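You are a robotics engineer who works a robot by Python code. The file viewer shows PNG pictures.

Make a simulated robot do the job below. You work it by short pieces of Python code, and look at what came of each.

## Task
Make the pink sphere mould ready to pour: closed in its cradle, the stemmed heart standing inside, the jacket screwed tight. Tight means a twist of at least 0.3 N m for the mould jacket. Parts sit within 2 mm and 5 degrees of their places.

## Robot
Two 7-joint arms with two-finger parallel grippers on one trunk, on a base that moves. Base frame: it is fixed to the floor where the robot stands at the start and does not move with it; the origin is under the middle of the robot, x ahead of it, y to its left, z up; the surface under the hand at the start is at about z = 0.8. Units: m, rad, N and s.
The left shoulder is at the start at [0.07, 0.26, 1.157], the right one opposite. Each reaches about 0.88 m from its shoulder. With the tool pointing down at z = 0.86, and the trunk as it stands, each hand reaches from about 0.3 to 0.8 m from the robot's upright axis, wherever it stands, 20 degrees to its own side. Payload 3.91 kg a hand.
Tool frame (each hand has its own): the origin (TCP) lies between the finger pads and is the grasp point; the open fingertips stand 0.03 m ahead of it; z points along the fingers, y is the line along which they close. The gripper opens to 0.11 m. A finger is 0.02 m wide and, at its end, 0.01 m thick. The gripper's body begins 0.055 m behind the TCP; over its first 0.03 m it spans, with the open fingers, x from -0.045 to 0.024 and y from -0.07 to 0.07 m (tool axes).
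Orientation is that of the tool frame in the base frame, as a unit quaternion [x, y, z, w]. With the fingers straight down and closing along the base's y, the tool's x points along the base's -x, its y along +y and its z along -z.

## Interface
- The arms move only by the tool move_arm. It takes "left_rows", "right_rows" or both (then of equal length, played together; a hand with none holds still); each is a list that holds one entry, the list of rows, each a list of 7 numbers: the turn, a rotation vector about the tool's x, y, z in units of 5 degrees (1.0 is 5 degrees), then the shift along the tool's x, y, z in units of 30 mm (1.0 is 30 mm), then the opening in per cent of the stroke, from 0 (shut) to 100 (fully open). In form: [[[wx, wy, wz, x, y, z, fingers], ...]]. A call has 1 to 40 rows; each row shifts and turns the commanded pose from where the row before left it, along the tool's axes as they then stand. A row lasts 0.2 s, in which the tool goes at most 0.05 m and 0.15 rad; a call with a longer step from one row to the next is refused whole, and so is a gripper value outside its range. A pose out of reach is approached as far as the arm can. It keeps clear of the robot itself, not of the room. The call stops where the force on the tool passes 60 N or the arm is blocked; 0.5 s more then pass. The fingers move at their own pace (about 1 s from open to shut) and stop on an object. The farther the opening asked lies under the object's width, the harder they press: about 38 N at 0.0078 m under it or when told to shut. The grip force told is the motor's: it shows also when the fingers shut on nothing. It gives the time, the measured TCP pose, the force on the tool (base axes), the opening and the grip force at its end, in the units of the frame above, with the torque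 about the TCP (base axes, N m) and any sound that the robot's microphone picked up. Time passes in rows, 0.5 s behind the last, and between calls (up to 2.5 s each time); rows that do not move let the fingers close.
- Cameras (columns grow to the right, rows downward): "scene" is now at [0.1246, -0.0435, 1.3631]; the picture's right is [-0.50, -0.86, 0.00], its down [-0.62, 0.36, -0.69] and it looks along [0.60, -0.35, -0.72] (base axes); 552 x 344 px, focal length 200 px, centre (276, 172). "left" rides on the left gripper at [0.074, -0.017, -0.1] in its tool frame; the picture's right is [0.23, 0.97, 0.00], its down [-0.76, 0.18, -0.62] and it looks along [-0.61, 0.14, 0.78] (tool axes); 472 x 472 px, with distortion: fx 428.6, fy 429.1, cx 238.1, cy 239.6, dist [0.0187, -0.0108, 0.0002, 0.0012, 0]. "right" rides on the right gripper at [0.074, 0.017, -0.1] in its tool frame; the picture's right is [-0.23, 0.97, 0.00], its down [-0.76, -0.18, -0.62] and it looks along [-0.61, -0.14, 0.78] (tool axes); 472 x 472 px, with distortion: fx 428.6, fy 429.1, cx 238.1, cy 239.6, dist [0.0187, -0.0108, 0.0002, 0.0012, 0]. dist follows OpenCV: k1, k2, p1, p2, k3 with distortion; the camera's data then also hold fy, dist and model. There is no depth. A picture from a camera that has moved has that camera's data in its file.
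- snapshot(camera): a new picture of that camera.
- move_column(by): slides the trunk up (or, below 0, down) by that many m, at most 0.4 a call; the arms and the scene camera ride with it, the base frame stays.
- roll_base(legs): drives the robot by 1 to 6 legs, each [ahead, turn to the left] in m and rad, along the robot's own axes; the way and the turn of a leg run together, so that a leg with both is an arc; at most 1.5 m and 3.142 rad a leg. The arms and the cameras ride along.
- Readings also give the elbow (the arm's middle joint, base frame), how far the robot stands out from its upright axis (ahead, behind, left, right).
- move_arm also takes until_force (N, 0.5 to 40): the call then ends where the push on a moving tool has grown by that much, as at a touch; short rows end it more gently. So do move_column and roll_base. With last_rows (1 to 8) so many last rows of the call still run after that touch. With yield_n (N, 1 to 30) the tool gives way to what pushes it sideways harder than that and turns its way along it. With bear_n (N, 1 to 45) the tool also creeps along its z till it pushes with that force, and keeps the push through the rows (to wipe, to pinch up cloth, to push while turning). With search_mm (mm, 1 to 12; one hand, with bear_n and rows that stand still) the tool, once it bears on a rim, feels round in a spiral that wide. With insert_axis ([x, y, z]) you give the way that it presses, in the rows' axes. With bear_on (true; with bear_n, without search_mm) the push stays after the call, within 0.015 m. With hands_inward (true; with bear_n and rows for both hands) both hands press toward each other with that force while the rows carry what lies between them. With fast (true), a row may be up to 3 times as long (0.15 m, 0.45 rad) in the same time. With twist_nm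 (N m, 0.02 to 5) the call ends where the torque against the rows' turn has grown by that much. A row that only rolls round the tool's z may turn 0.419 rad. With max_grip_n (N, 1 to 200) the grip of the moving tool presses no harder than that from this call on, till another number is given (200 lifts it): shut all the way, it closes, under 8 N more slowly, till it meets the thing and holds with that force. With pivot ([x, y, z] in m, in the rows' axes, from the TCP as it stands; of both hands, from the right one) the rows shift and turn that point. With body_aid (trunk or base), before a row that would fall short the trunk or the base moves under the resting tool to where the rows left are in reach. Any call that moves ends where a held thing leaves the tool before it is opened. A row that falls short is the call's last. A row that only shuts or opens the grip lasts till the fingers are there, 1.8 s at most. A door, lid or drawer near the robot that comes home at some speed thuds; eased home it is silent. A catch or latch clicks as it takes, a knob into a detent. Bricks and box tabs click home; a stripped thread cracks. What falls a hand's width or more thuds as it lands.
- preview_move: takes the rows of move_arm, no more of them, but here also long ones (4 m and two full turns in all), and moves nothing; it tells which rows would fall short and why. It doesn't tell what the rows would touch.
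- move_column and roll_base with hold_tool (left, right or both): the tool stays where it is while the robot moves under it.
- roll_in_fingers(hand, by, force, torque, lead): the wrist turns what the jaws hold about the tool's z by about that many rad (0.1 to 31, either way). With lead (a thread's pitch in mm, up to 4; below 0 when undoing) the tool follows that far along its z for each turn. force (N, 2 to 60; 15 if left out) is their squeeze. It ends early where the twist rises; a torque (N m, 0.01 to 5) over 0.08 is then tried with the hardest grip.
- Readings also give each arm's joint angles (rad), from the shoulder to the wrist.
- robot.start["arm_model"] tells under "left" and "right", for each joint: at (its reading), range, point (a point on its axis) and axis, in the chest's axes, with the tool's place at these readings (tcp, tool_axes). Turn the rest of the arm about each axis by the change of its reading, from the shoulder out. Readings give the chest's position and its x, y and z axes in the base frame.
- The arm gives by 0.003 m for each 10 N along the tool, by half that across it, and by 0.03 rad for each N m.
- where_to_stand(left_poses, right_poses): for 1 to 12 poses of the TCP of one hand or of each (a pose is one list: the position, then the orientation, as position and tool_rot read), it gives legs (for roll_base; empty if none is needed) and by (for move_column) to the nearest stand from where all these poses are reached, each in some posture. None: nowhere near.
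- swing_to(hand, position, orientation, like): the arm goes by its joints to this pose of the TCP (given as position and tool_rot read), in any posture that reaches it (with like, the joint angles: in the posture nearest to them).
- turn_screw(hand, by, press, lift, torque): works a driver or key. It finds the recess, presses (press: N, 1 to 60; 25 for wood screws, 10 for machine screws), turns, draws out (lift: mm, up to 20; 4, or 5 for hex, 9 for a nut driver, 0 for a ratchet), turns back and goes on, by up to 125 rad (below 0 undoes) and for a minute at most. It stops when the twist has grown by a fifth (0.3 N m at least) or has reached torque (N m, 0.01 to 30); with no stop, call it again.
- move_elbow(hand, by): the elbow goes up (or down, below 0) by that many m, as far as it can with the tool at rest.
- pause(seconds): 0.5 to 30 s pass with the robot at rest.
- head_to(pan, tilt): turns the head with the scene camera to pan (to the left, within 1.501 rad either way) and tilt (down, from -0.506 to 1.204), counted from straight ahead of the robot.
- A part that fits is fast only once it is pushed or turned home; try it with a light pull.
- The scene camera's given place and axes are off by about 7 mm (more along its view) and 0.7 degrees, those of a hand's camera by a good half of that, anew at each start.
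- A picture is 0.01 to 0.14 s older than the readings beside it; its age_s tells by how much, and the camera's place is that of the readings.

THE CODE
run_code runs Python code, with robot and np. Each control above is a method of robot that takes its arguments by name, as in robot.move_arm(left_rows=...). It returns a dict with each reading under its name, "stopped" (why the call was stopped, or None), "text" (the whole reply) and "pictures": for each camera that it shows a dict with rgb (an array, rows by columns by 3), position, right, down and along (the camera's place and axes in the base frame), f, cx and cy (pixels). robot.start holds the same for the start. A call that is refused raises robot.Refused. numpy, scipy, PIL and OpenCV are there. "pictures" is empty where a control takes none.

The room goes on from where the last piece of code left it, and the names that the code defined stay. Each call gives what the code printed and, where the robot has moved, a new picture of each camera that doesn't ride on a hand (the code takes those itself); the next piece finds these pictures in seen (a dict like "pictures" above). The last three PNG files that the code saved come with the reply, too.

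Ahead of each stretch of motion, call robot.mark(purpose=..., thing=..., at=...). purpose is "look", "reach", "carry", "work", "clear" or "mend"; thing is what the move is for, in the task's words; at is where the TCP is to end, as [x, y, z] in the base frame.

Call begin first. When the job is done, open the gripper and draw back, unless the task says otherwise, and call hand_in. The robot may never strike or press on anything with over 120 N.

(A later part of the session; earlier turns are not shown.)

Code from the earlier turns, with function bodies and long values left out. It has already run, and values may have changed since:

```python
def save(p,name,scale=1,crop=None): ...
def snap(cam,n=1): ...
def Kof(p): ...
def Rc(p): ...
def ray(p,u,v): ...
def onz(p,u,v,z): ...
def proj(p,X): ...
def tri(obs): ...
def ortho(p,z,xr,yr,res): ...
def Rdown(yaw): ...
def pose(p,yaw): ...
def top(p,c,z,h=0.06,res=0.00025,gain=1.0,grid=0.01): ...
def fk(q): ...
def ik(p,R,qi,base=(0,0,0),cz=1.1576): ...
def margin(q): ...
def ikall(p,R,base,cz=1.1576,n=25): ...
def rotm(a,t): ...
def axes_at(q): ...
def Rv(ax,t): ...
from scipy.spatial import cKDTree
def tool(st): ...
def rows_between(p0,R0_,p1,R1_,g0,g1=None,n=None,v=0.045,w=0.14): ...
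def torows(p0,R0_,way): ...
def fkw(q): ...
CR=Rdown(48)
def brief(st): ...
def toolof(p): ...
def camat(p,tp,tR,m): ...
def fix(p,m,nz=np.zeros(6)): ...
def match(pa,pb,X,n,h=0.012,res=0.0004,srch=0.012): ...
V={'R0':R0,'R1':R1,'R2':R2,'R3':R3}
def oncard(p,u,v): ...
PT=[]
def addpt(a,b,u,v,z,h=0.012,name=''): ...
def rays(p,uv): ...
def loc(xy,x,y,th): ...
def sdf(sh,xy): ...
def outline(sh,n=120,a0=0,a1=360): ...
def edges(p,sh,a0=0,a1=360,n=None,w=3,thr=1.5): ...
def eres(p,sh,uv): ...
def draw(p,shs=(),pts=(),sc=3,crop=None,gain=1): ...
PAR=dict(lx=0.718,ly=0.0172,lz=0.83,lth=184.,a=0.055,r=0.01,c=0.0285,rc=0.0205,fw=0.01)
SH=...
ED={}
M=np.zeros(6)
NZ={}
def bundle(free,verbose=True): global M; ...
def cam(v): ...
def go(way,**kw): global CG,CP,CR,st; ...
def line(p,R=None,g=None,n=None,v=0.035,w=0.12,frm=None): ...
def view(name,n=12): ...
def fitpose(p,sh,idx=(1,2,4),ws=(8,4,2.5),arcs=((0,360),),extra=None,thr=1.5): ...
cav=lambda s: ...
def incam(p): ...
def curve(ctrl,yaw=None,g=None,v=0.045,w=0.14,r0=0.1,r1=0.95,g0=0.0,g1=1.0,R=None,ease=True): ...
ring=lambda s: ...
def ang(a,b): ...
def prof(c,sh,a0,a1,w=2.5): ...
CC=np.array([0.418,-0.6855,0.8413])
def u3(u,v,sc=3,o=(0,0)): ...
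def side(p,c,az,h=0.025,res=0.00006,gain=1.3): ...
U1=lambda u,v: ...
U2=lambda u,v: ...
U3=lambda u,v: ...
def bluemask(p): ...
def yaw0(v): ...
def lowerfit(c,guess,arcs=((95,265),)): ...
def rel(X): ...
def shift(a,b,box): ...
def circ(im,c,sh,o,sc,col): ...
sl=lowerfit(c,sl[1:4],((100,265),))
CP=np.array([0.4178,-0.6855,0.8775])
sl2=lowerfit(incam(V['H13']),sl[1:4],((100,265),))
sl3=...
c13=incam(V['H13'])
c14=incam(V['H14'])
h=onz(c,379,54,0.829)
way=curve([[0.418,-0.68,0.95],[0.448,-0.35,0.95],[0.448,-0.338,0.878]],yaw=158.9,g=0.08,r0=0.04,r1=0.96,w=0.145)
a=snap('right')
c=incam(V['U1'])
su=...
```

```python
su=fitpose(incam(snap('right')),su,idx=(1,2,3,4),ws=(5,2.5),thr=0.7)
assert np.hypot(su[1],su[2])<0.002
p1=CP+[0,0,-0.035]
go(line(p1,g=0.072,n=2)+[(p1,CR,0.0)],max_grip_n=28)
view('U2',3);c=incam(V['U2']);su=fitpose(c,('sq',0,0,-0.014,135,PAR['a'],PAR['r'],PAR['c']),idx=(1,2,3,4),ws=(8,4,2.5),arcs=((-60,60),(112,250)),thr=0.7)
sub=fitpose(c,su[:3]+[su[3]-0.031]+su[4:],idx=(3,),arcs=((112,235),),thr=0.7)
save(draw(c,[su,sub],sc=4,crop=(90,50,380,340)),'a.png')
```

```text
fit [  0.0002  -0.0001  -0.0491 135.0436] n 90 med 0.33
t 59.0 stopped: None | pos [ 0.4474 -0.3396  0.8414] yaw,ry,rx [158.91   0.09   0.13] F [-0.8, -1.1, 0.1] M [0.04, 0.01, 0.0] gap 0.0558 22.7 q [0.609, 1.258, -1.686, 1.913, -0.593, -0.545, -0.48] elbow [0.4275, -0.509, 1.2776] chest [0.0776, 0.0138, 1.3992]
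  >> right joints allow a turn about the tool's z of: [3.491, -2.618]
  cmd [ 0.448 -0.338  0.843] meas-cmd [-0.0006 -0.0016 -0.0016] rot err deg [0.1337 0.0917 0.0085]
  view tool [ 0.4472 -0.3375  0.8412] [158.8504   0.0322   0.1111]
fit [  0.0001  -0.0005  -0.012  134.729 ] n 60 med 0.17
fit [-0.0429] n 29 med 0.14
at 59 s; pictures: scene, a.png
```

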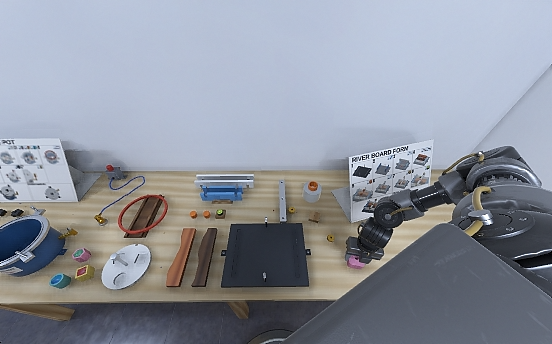

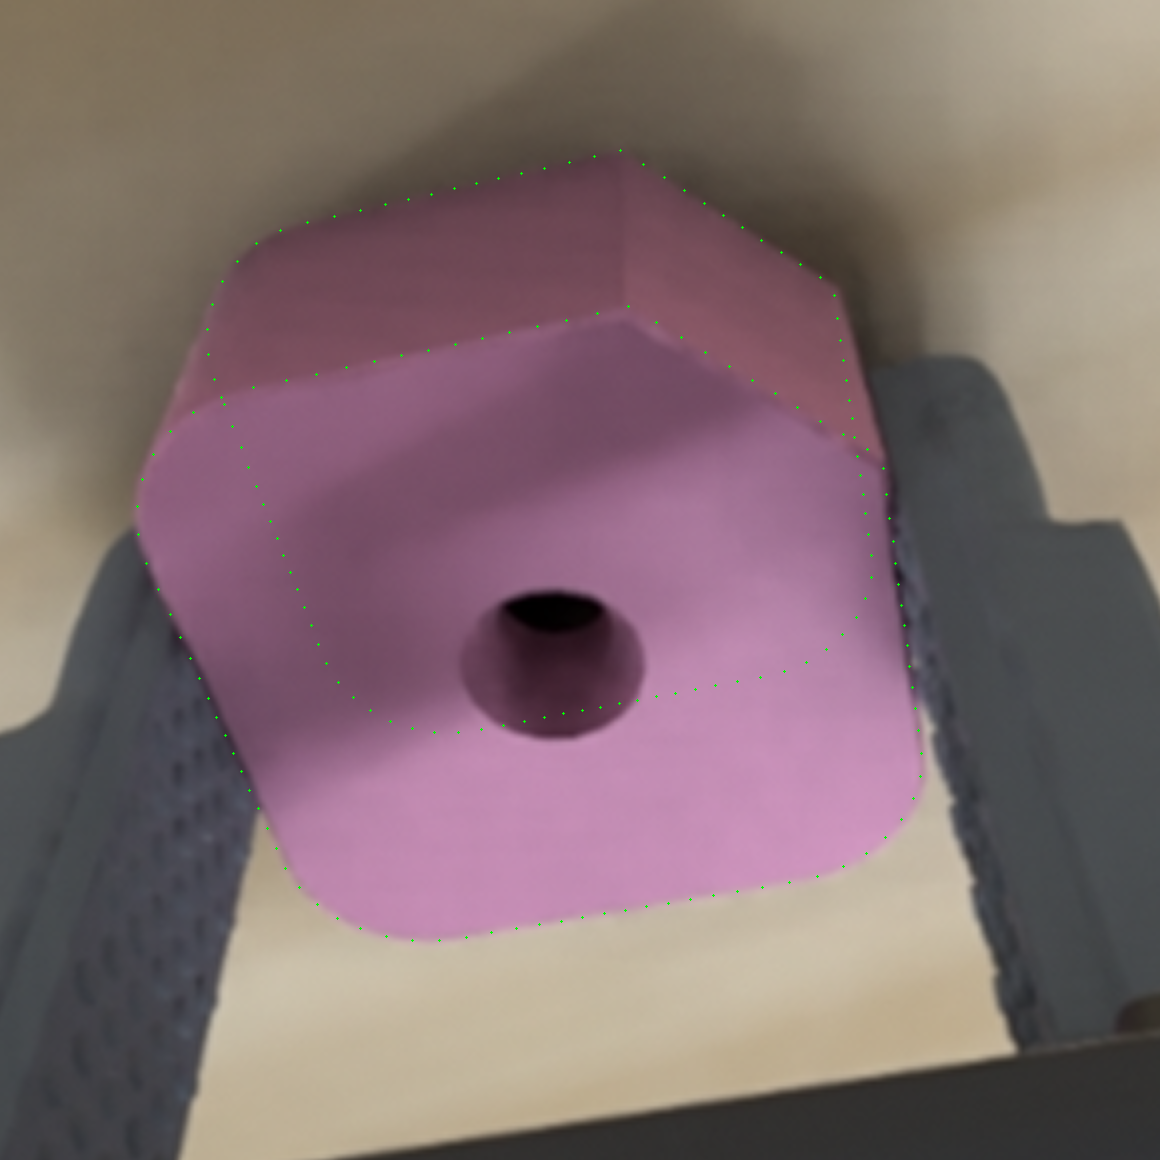

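```python
CP=np.array([0.4474,-0.3385,0.8415])
robot.mark(purpose='carry',thing='upper half of the pink sphere mould',at=[0.418,-0.6855,0.8844])
way=curve([[0.4474,-0.3385,0.93],[0.425,-0.62,0.98],[0.418,-0.6855,0.965],[0.418,-0.6855,0.935]],yaw=80.6,r0=0.05,r1=0.95,w=0.145)
print(np.array([w[0] for w in way]));go(way)
view('U3',3);c=incam(V['U3']);su=fitpose(c,su,idx=(1,2,3),ws=(4,2.5),arcs=((-60,60),(112,250)),thr=0.7)
sl=lowerfit(c,rel(CC),((115,255),))
save(draw(c,[su,sl,cav(sl)[0][0]],sc=4,crop=(90,0,380,300),gain=1.4),'a.png')
```

```text
[[ 0.4473 -0.3396  0.8565]
 [ 0.4466 -0.3489  0.8849]
 [ 0.4447 -0.3729  0.9135]
 [ 0.4421 -0.4048  0.9331]
 [ 0.4393 -0.44    0.946 ]
 [ 0.4364 -0.4765  0.9545]
 [ 0.4335 -0.5134  0.9609]
 [ 0.4305 -0.5505  0.9666]
 [ 0.4274 -0.5877  0.9713]
 [ 0.4241 -0.625   0.9741]
 [ 0.4205 -0.6619  0.9697]
 [ 0.4183 -0.683   0.9498]
 [ 0.418  -0.6855  0.935 ]]
t 62.1 stopped: None | pos [ 0.4194 -0.6865  0.937 ] yaw,ry,rx [80.76  0.09 -0.07] F [-0.6, 0.2, -1.1] M [0.02, 0.02, 0.04] gap 0.0558 23.1 q [0.7, 1.691, -2.053, 1.325, -0.236, 0.33, 0.372] elbow [0.339, -0.57, 1.4032] chest [0.0777, 0.0137, 1.3994]
  >> right joints allow a turn about the tool's z of: [3.491, -3.491]
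  cmd [ 0.418  -0.6855  0.935 ] meas-cmd [ 0.0014 -0.001   0.002 ] rot err deg [-0.0741  0.0874  0.1553]
  view tool [ 0.4184 -0.6846  0.9382] [80.7131  0.0899 -0.0569]
fit [ 0.0002 -0.0005 -0.0122] n 62 med 0.22
fit [-0.0007 -0.0002 -0.0942] n 66 med 0.18
at 62 s; pictures: scene, a.png
```

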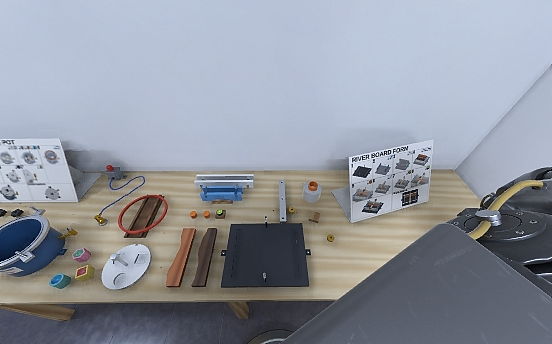

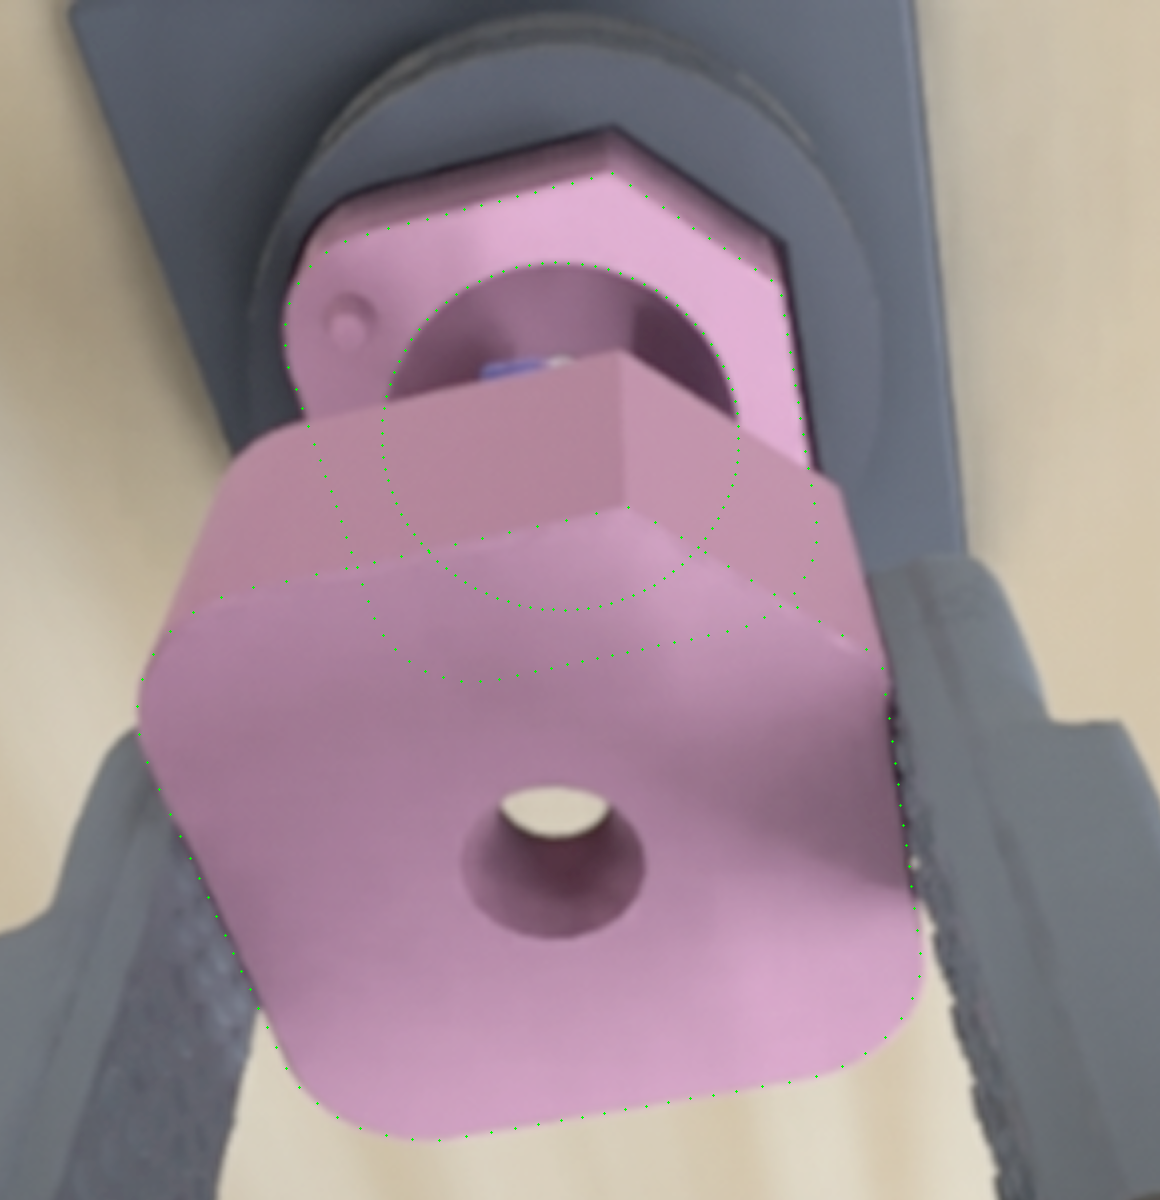

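```python
go(line(CP+[0,0,-0.043],n=4))
view('U4',3);c=incam(V['U4'])
def both(c,z):
    r=fitpose(c,('ci',0,0,z-0.0152,PAR['cr']),idx=(1,2,3),arcs=((100,260),),ws=(8,4,2),thr=0.7)
    l=fitpose(c,('sq',r[1],r[2]-0.0005,r[3]+0.0152,135,PAR['a'],PAR['r'],PAR['c']),idx=(1,2,4),arcs=((112,240),),ws=(3,2),thr=0.7)
    return r,l
r,l=both(c,-0.051)
b=fitpose(c,sub,idx=(1,2,4),arcs=((112,235),),ws=(3,2),thr=0.7)
save(draw(c,[r,l,b],sc=5,crop=(100,20,360,250),gain=1.6),'a.png')
```

```text
t 63.4 stopped: None | pos [ 0.4185 -0.6856  0.8906] yaw,ry,rx [80.76  0.16  0.01] F [-0.2, -0.2, 0.4] M [-0.03, 0.01, 0.0] gap 0.0558 22.8 q [0.627, 1.55, -2.164, 1.204, -0.037, 0.349, 0.506] elbow [0.3653, -0.5626, 1.3611] chest [0.0788, 0.0142, 1.3993]
  >> right joints allow a turn about the tool's z of: [2.443, -3.491]
  cmd [ 0.418  -0.6855  0.892 ] meas-cmd [ 0.0005 -0.0001 -0.0014] rot err deg [0.0133 0.1615 0.1553]
  view tool [ 0.4184 -0.6843  0.8909] [80.8435  0.1925 -0.1229]
fit [-0.0016  0.0002 -0.0624] n 37 med 0.12
fit [ -0.0009  -0.0008 134.9715] n 30 med 0.11
fit [  0.      -0.0006 134.8839] n 29 med 0.05
at 63 s; pictures: scene, a.png
```

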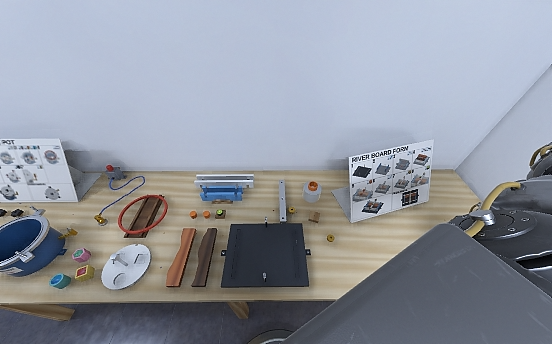

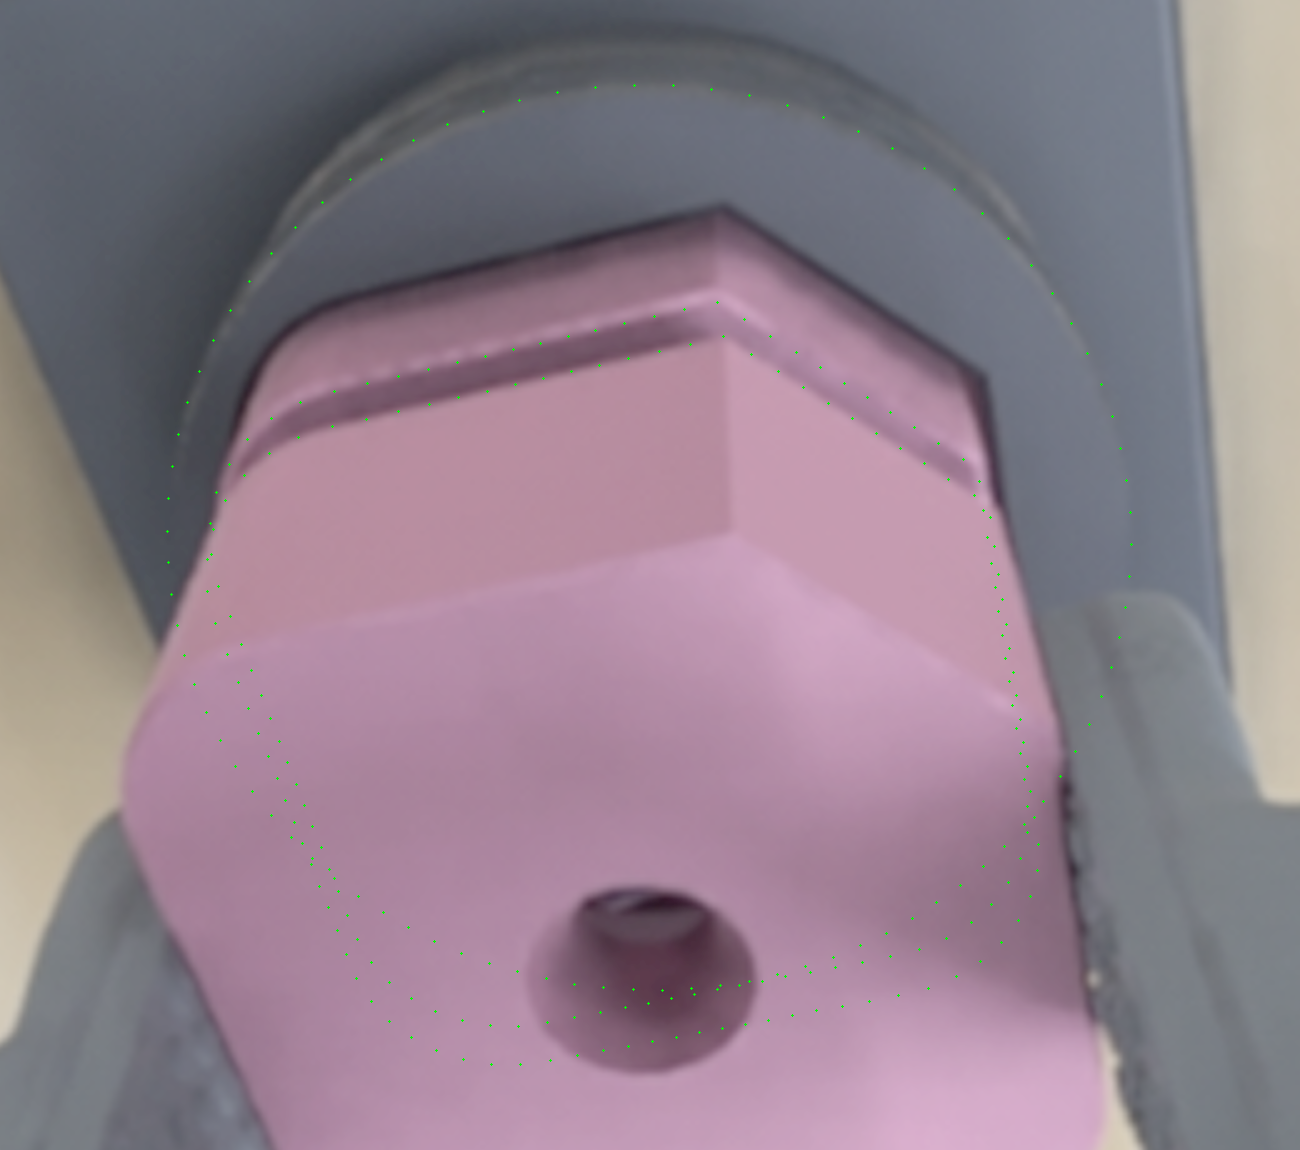

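```python
d=yaw0([-0.0011,0.0002,0])
way=line(CP+d+[0,0,-0.0003],n=1);way+=line(CP+d+[0,0,-0.012],n=8,frm=way[-1])
go(way,until_force=12)
view('U5',3);c=incam(V['U5'])
r=fitpose(c,('ci',0,0,-0.0575,PAR['cr']),idx=(1,2,3),arcs=((100,260),),ws=(8,4,2),thr=0.7)
su2=fitpose(c,su,idx=(1,2,3),ws=(4,2.5),arcs=((-60,60),(112,250)),thr=0.7)
save(draw(c,[r],sc=5,crop=(100,20,360,250),gain=1.6),'a.png')
```

```text
t 66.1 stopped: stopped in row 9 (right hand): the force on the tool changed by as much as was asked; the commanded pose now lies on the row's line, as far along as the tool got | pos [ 0.4185 -0.6863  0.885 ] yaw,ry,rx [80.76 -0.09  0.07] F [-0.3, 0.2, 2.0] M [0.05, 0.04, 0.02] gap 0.0558 23.0 q [0.6, 1.525, -2.171, 1.178, 0.002, 0.356, 0.534] elbow [0.3687, -0.5607, 1.3533] chest [0.0784, 0.0137, 1.3999]
  >> right joints allow a turn about the tool's z of: [2.443, -3.491]
  >> stopped in row 9 (right hand): the force on the tool changed by as much as was asked; the commanded pose now lies on the row's line, as far along as the tool got
  cmd [ 0.4176 -0.6866  0.88  ] meas-cmd [0.0009 0.0003 0.005 ] rot err deg [ 0.0741 -0.0874  0.1553]
  view tool [ 0.4189 -0.6846  0.8861] [80.7142 -0.0081 -0.0128]
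fit [-0.0008  0.0008 -0.0574] n 38 med 0.14
fit [ 0.0002 -0.0005 -0.0121] n 63 med 0.2
at 66 s; pictures: scene, a.png
```

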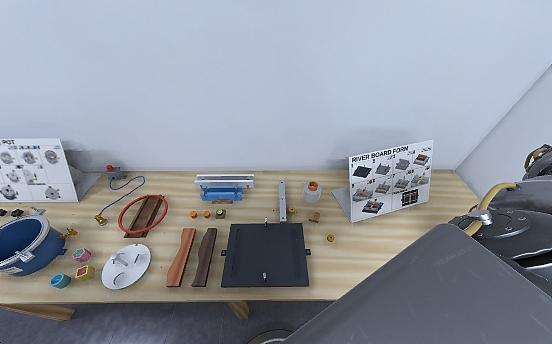

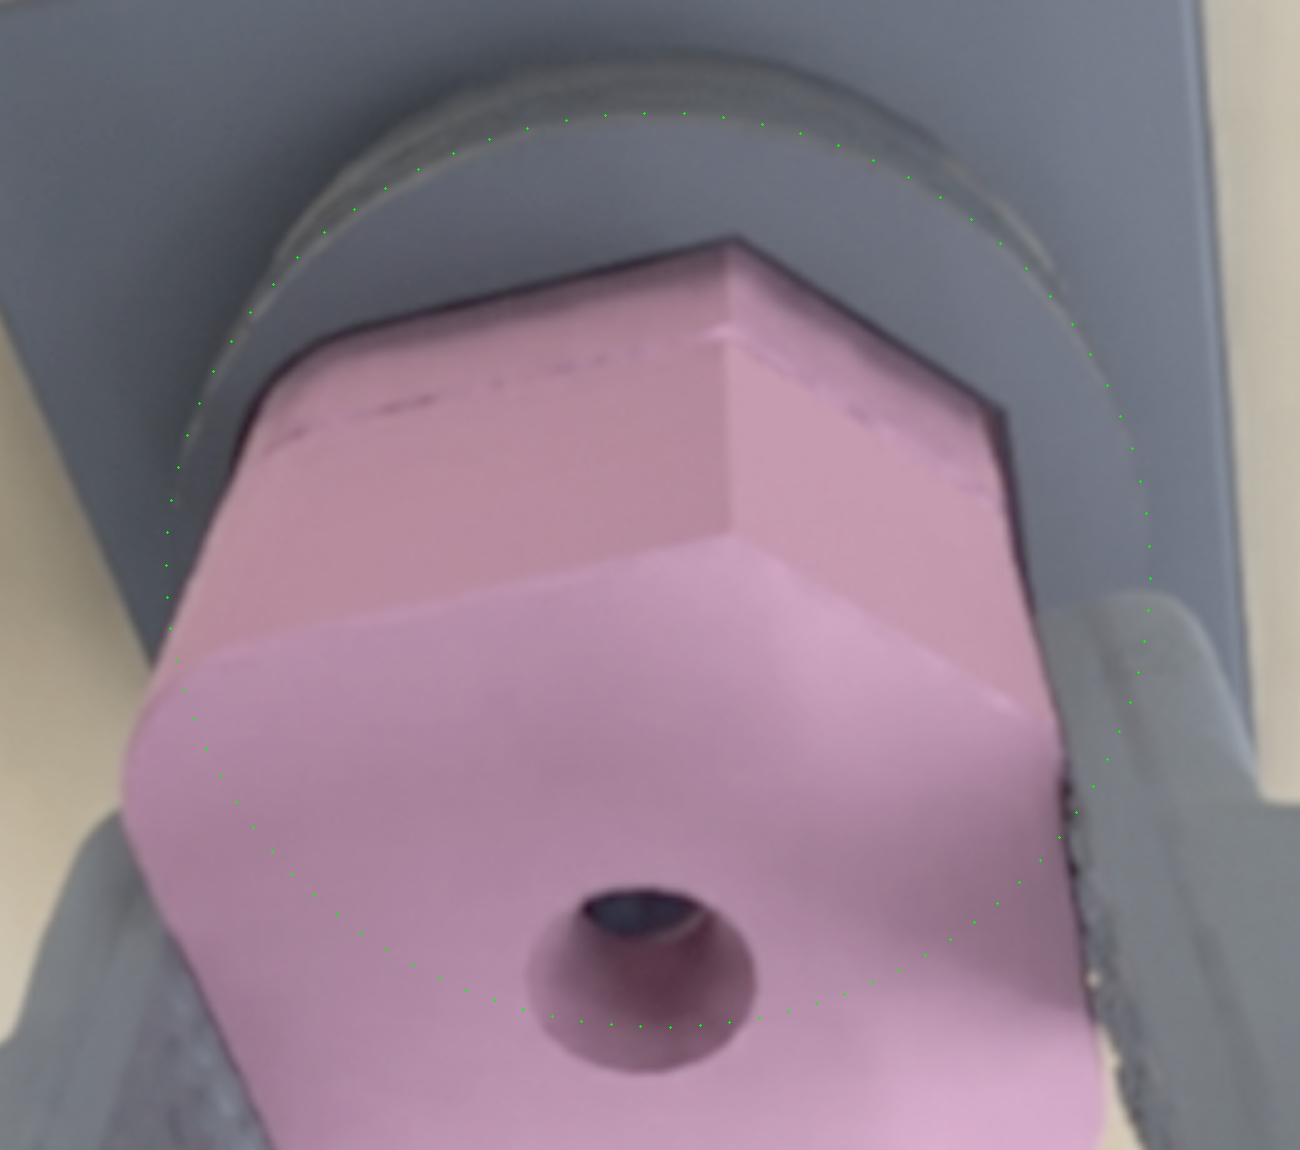

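```python
CP=np.array([0.4183,-0.6855,0.8853])
robot.mark(purpose='clear',thing='upper half of the pink sphere mould',at=[0.4183,-0.6855,0.92])
way=line(CP,g=0.074,n=1);way+=line(CP+[0,0,0.035],n=2,frm=way[-1])
go(way)
view('U6',3);c=incam(V['U6'])
su3=fitpose(c,('sq',-0.001,0,-0.047,135,PAR['a'],PAR['r'],PAR['c']),idx=(1,2,3,4),ws=(8,4,2.5),thr=0.7)
r=fitpose(c,('ci',su3[1],su3[2],su3[3]-0.0453,PAR['cr']),idx=(1,2,3),arcs=((100,260),),ws=(5,3,2),thr=0.7)
save(draw(c,[r,su3],sc=5,crop=(100,0,360,250),gain=1.6),'a.png')
c=cam('R2')
save(np.hstack([draw(c,sc=10,crop=(185,70,270,160),gain=1.2),draw(cam('R1'),sc=10,crop=(345,160,430,250),gain=1.2)]),'b.png')
```

```text
t 67.5 stopped: None | pos [ 0.4182 -0.6845  0.92  ] yaw,ry,rx [80.76 -0.09  0.07] F [0.2, 1.3, -0.8] M [-0.02, -0.03, -0.02] gap 0.0737 0.0 q [0.665, 1.641, -2.086, 1.288, -0.157, 0.335, 0.421] elbow [0.3504, -0.5679, 1.3916] chest [0.0786, 0.0135, 1.3999]
  >> right joints allow a turn about the tool's z of: [2.618, -3.491]
  cmd [ 0.4183 -0.6855  0.9203] meas-cmd [-0.0001  0.001  -0.0003] rot err deg [ 0.0741 -0.0874  0.1553]
  view tool [ 0.419  -0.6838  0.9201] [80.7412 -0.1032 -0.021 ]
fit [ -0.0017  -0.0003  -0.0465 134.883 ] n 88 med 0.17
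fit [-0.0025  0.0008 -0.0916] n 36 med 0.13
at 67 s; pictures: scene, a.png, b.png
```

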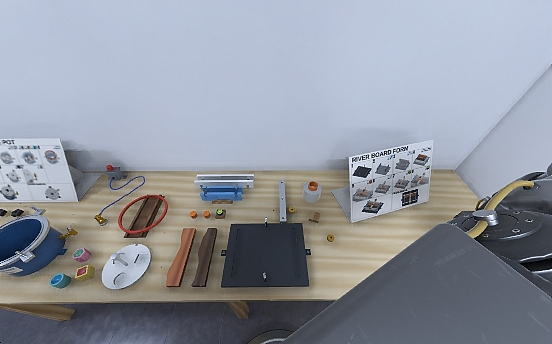

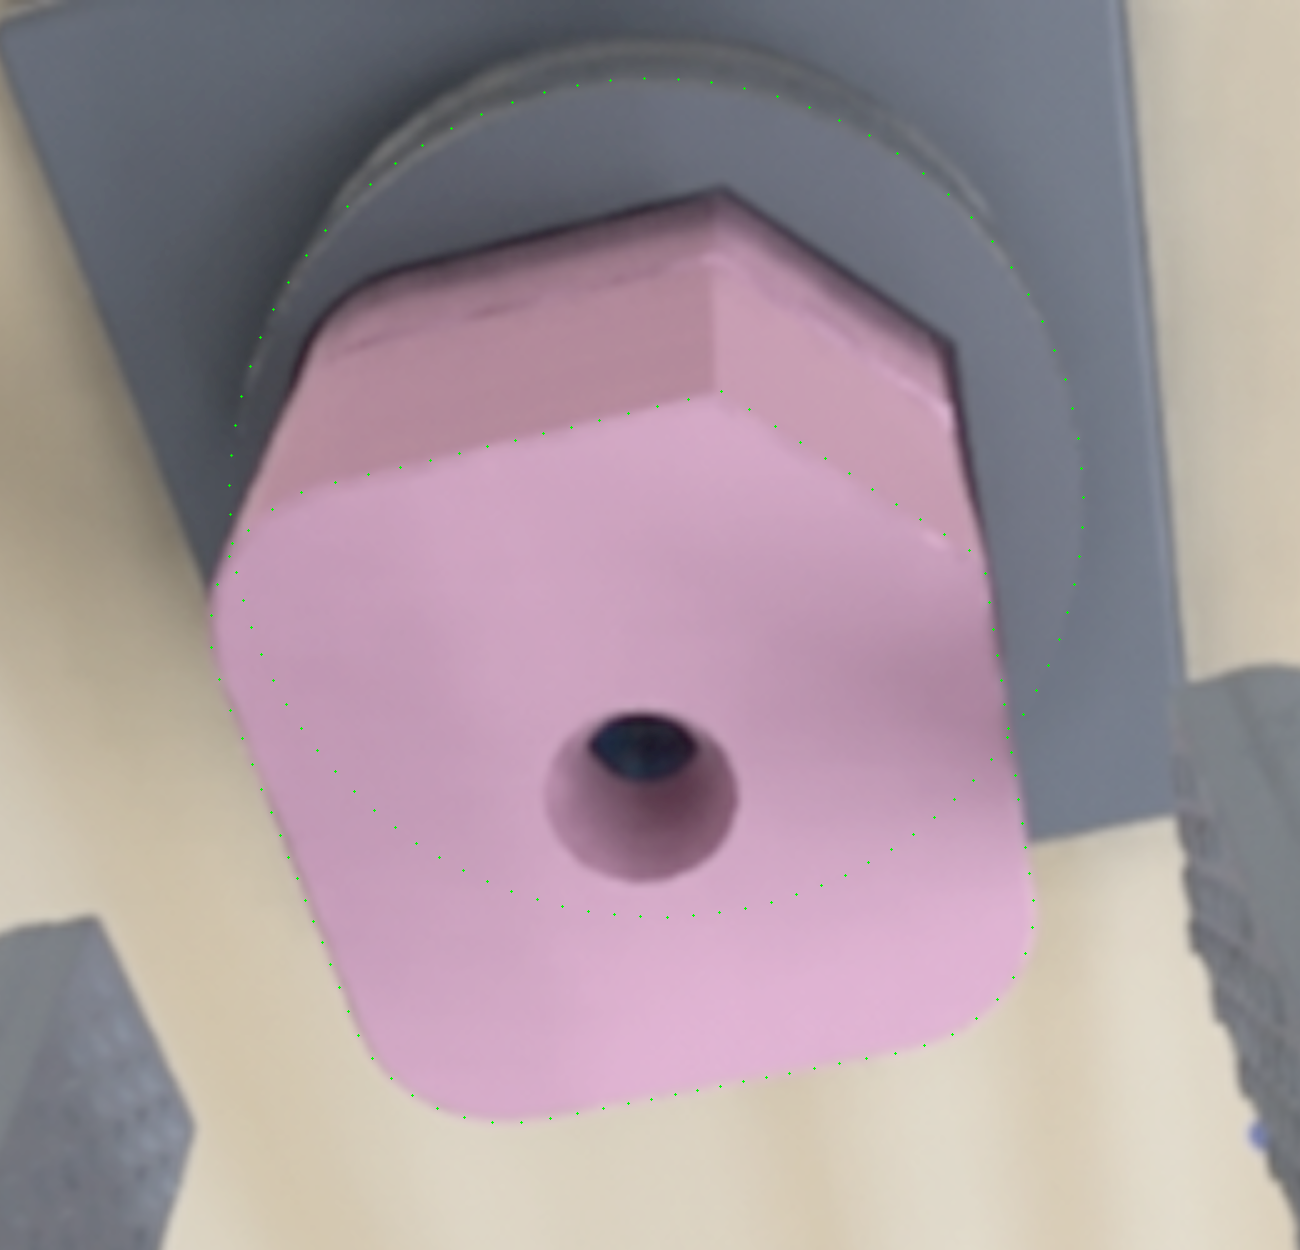

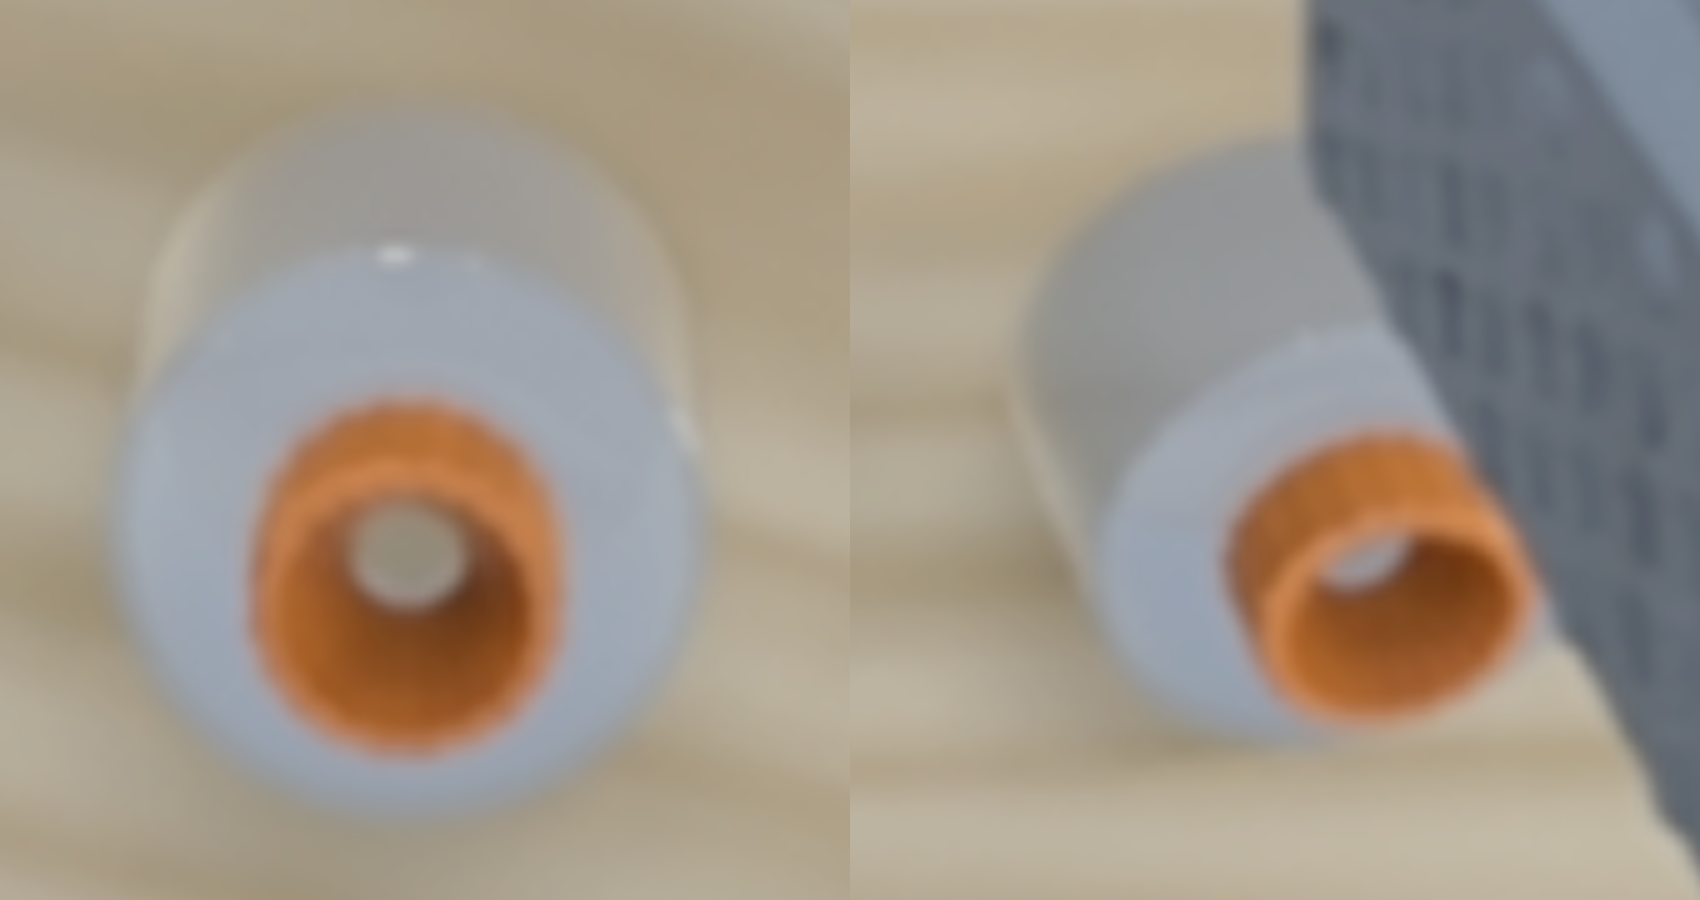

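```python
r1,r2=cam('R1'),cam('R2')
J,res_=tri([(r2,*u3(407,612,10,(185,70))),(r1,*u3(1398-850,612,10,(345,160)))]);print(J,res_)
print('r knob',np.linalg.norm(onz(r2,*u3(250,612,10,(185,70)),J[2])-onz(r2,*u3(566,612,10,(185,70)),J[2]))/2)
for z in (0.86,0.865,0.87,0.875):
    a=onz(r2,*u3(410,245,10,(185,70)),z);b=onz(r2,*u3(410,825,10,(185,70)),z);print(z,(a+b)/2,np.linalg.norm(a-b)/2)
# card clearance
CARD=np.array([[0.603,-0.396,0.80],[0.655,-0.83,0.80],[0.752,-0.378,1.072]])
cp=np.array([CARD[0]+a*(CARD[1]-CARD[0])+b*(CARD[2]-CARD[0]) for a in np.linspace(0,1,40) for b in np.linspace(0,1,30)]);ct=cKDTree(cp)
HAND=np.array([[x,y,z] for x in (-0.045,0.024) for y in (-0.075,0,0.075) for z in (-0.055,-0.09,-0.125)]+[[0.085+a,0.02+b,-0.115+c_] for a in (-0.03,0.03) for b in (-0.03,0.03) for c_ in (-0.03,0.03)]+[[0.055*np.cos(t),0.055*np.sin(t),z] for t in np.arange(0,6.28,0.5) for z in (0.03,-0.15,-0.2)])
def clear(way): return np.array([ct.query(p+R.apply(HAND))[0].min() for p,R,g in way]).round(3)
way=curve([[0.42,-0.66,0.99],[0.52,-0.27,1.01],[J[0]-0.01,J[1]+0.02,1.02],[J[0],J[1],0.955]],yaw=245,g=0.07,r0=0.0,r1=0.97,w=0.148)
print(len(way),clear(way));print(robot.preview_move(right_rows=[torows(CP,CR,way+line([J[0],J[1],0.90],frm=way[-1]))])['text'])
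```

```text
[ 0.7847 -0.2648  0.8748] [array([ 0.2, -0.1]), array([-0.2,  0.2])]
r knob 0.022255371457103254
0.86 [ 0.7819 -0.2652  0.86  ] 0.04344374342726951
0.865 [ 0.7797 -0.2653  0.865 ] 0.04307157067801259
0.87 [ 0.7775 -0.2655  0.87  ] 0.04269939792875549
0.875 [ 0.7754 -0.2656  0.875 ] 0.042327225179498516
22 [0.191 0.196 0.197 0.191 0.184 0.177 0.168 0.157 0.147 0.135 0.124 0.116
 0.094 0.09  0.097 0.085 0.078 0.048 0.047 0.073 0.078 0.071]
every row is in reach
at 67 s; pictures: scene
```

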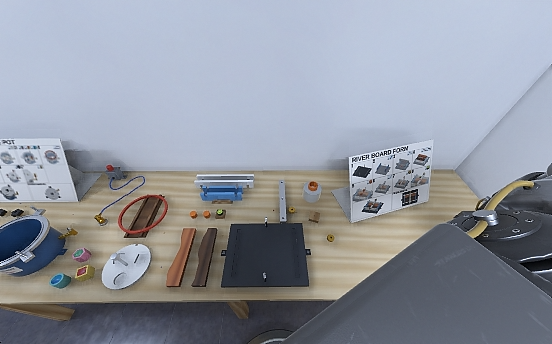

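```python
way=curve([[0.42,-0.66,0.97],[0.52,-0.26,0.98],[0.78,-0.245,0.99],[0.783,-0.265,0.935]],yaw=245,g=0.07,r0=0.0,r1=0.97,w=0.148)
print(len(way),clear(way))
robot.mark(purpose='reach',thing='mould jacket',at=[0.783,-0.265,0.89])
go(way)
view('J1',3);c=cam('J1')
save(draw(c,[('ci',J[0],J[1],J[2],0.022)],sc=3),'a.png')
```

```text
22 [0.19  0.191 0.188 0.181 0.172 0.164 0.155 0.144 0.133 0.121 0.111 0.103
 0.084 0.086 0.094 0.083 0.071 0.047 0.047 0.073 0.071 0.064]
t 72.3 stopped: None | pos [ 0.7828 -0.2689  0.9331] yaw,ry,rx [-114.75    0.19    0.29] F [-0.3, -0.4, -0.3] M [0.02, 0.01, -0.01] gap 0.0708 0.0 q [1.26, 0.73, -1.773, 0.838, -1.11, 0.098, -2.208] elbow [0.5795, -0.3252, 1.3031] chest [0.0785, 0.0138, 1.3996]
  >> right joints allow a turn about the tool's z of: [6.283, -1.222]
  cmd [ 0.783 -0.265  0.935] meas-cmd [-0.0002 -0.0039 -0.0019] rot err deg [0.29   0.1848 0.2501]
  view tool [ 0.7825 -0.2681  0.9335] [-114.7961    0.2202    0.2058]
at 72 s; pictures: scene, a.png
```

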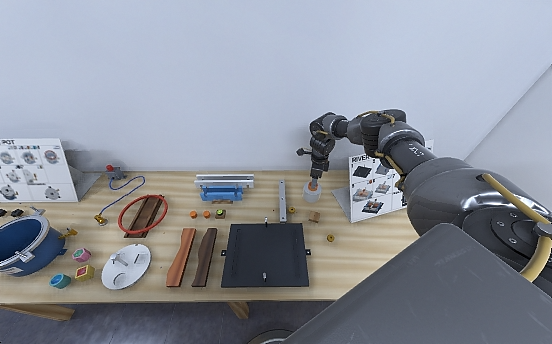

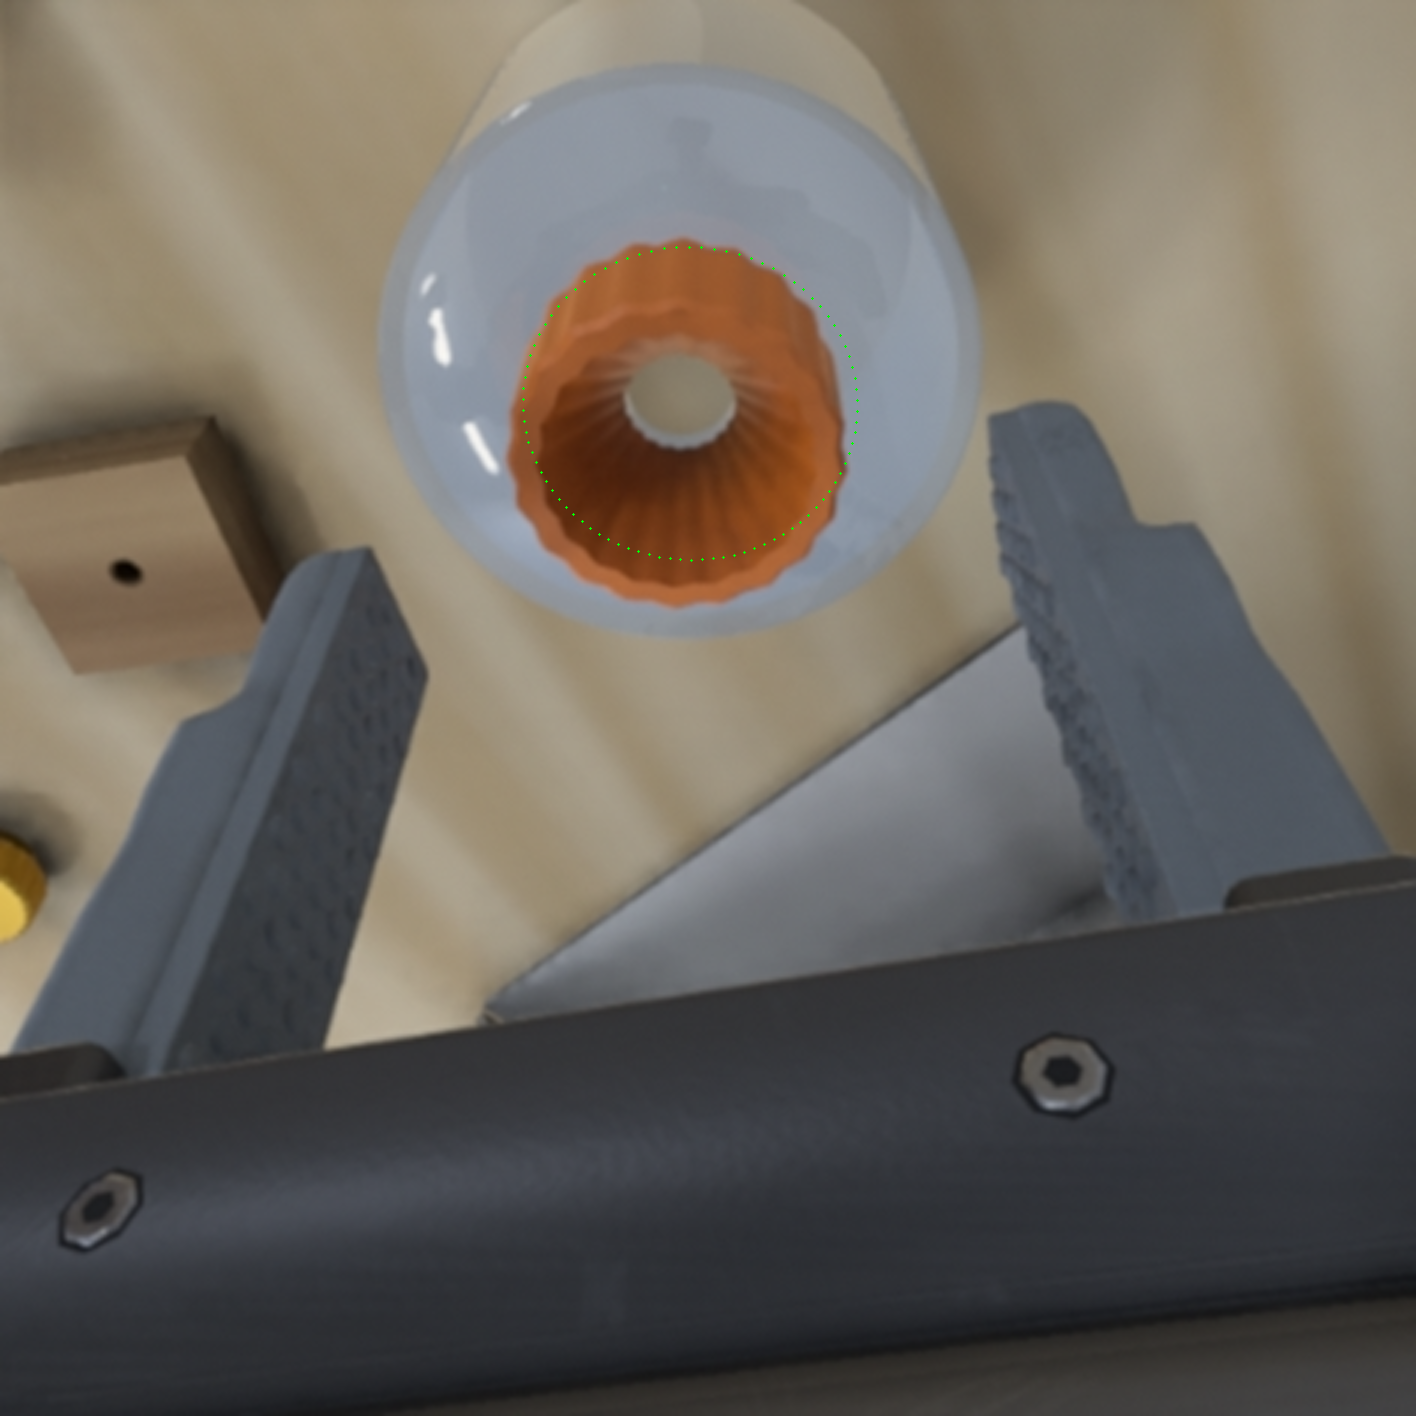

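```python
view('J1',2);j1=cam('J1')
J,res_=tri([(r2,*u3(407,612,10,(185,70))),(r1,*u3(1398-850,612,10,(345,160))),(j1,*u3(678,456))]);print(J,res_)
def circ3(p,z,pts):
    X=np.array([onz(p,*q,z)[:2] for q in pts]);A=np.c_[2*X,np.ones(len(X))];s=np.linalg.lstsq(A,(X**2).sum(1),rcond=None)[0];return ('ci',s[0],s[1],z,np.sqrt(s[2]+s[0]**2+s[1]**2))
kt=circ3(j1,J[2],[u3(*q) for q in [(510,455),(846,455),(680,605),(680,301)]]);print(kt)
kb=circ3(j1,0.86,[u3(*q) for q in [(552,298),(684,240),(815,312)]]);print(kb)
sh_=circ3(j1,0.86,[u3(*q) for q in [(380,350),(983,350),(690,638),(680,64)]]);print(sh_)
PAR.update(jx=kt[1],jy=kt[2],jz=J[2],jr=0.0215,jsz=0.858,jR=0.0435,jbz=0.86)
SH['kt']=lambda P:('ci',P['jx'],P['jy'],P['jz'],P['jr']);SH['kb']=lambda P:('ci',P['jx'],P['jy'],P['jbz'],P['jr']);SH['js']=lambda P:('ci',P['jx'],P['jy'],P['jsz'],P['jR'])
ED['J1','kt']=edges(j1,kt,w=2.5);ED['J1','kb']=edges(j1,kb,-10,115,w=2.5);ED['J1','js']=edges(j1,sh_,w=2.5,thr=0.7)
ED['R2','kt']=edges(r2,circ3(r2,J[2],[u3(*q,10,(185,70)) for q in [(250,612),(566,612),(407,763),(407,460)]]),-95,100,w=2)
ED['R2','js']=edges(r2,circ3(r2,0.858,[u3(*q,10,(185,70)) for q in [(110,535),(708,535),(410,825),(410,245)]]),w=2,thr=0.7)
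PT[-3][2].append(('J1',np.array(u3(126,571))))
bundle(list(PAR),False);print(M,NZ['J1'],{k:round(PAR[k],4) for k in PAR if k[0] in 'jc'})
tp,tR=toolof(V['J1']);dJ=np.array([PAR['jx'],PAR['jy'],PAR['jbz']])-tp-NZ['J1'][:3];print(dJ)
save(draw(cam('J1'),[SH[k](PAR) for k in ('kt','kb','js')]+[('ci',PAR['jx'],PAR['jy'],0.7985,PAR['jR'])],sc=5,crop=(110,0,350,230)),'a.png')
```

```text
view tool [ 0.7825 -0.2681  0.9335] [-114.7961    0.2202    0.2058]
[ 0.7816 -0.2658  0.8798] [array([-0.3, -0.8]), array([0.1, 0.6]), array([-0.7, -1.4])]
('ci', np.float64(0.7806135247134396), np.float64(-0.2674559762629913), np.float64(0.8798356617435443), np.float64(0.021902145181257247))
('ci', np.float64(0.7803037171361035), np.float64(-0.2675829675979342), 0.86, np.float64(0.02286820490475974))
('ci', np.float64(0.7814393161120856), np.float64(-0.266656493074342), 0.86, np.float64(0.04249716888691005))
[ 0.0017  0.0025  0.0006 -0.0066 -0.001  -0.0027] [-0.0008  0.0005  0.0003 -0.0004  0.0007 -0.0002] {'c': np.float64(0.0283), 'cx': np.float64(0.4175), 'cy': np.float64(-0.6854), 'cz': np.float64(0.8279), 'cth': np.float64(215.1005), 'cl': np.float64(0.0009), 'cr': np.float64(0.0388), 'cf': np.float64(0.8091), 'jx': np.float64(0.7807), 'jy': np.float64(-0.2655), 'jz': np.float64(0.8834), 'jr': np.float64(0.0215), 'jsz': np.float64(0.8617), 'jR': np.float64(0.0423), 'jbz': np.float64(0.8629)}
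[-0.0009  0.0021 -0.0709]
at 72 s; pictures: a.png
```

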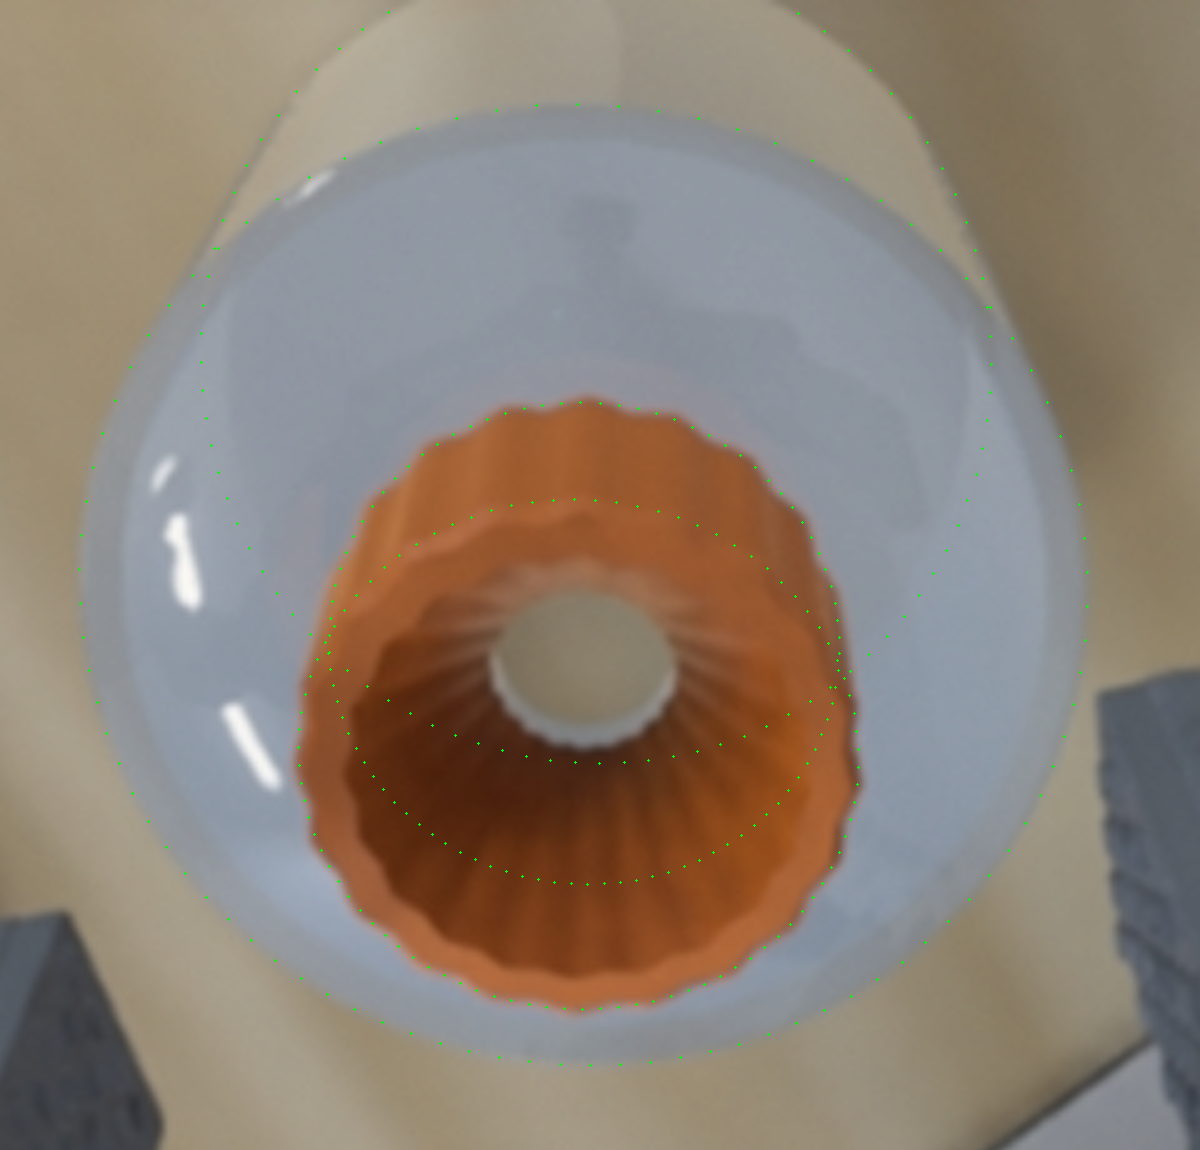

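```python
CP=np.array([0.7822,-0.268,0.9337])
p1=CP+[dJ[0],dJ[1],-0.0375]
go(line(p1,g=0.06,n=3))
view('J2',3);c=incam(V['J2'])
js=fitpose(c,('ci',0,0,-0.0345,PAR['jR']),idx=(1,2,3),arcs=((110,255),(-25,25)),ws=(10,5,2.5),thr=0.7)
kt=fitpose(c,('ci',js[1],js[2],js[3]+0.0212,PAR['jr']),idx=(1,2,3),arcs=((-110,110),),ws=(6,4),thr=0.7)
jb=fitpose(c,('ci',js[1],js[2],js[3]-0.0632,PAR['jR']),idx=(1,2),arcs=((135,250),),ws=(6,3),thr=0.5)
save(draw(c,[js,kt,jb],sc=4,crop=(80,0,400,330)),'a.png')
```

```text
t 73.3 stopped: None | pos [ 0.7825 -0.2635  0.8974] yaw,ry,rx [-114.91    0.06    0.1 ] F [-0.1, -0.2, 0.5] M [-0.01, -0.01, 0.03] gap 0.0599 0.0 q [1.192, 0.658, -1.798, 0.707, -1.04, 0.138, -2.239] elbow [0.5777, -0.301, 1.2773] chest [0.0786, 0.0141, 1.3996]
  >> right joints allow a turn about the tool's z of: [6.283, -1.222]
  cmd [ 0.7813 -0.2659  0.8962] meas-cmd [0.0012 0.0024 0.0012] rot err deg [0.0966 0.0616 0.0918]
  view tool [ 0.7809 -0.263   0.8965] [-114.9366    0.05      0.1991]
fit [ 0.0025  0.0001 -0.0381] n 41 med 0.36
fit [ 0.0011  0.0008 -0.0134] n 55 med 0.58
fit [0.0028 0.0005] n 28 med 0.15
at 73 s; pictures: scene, a.png
```

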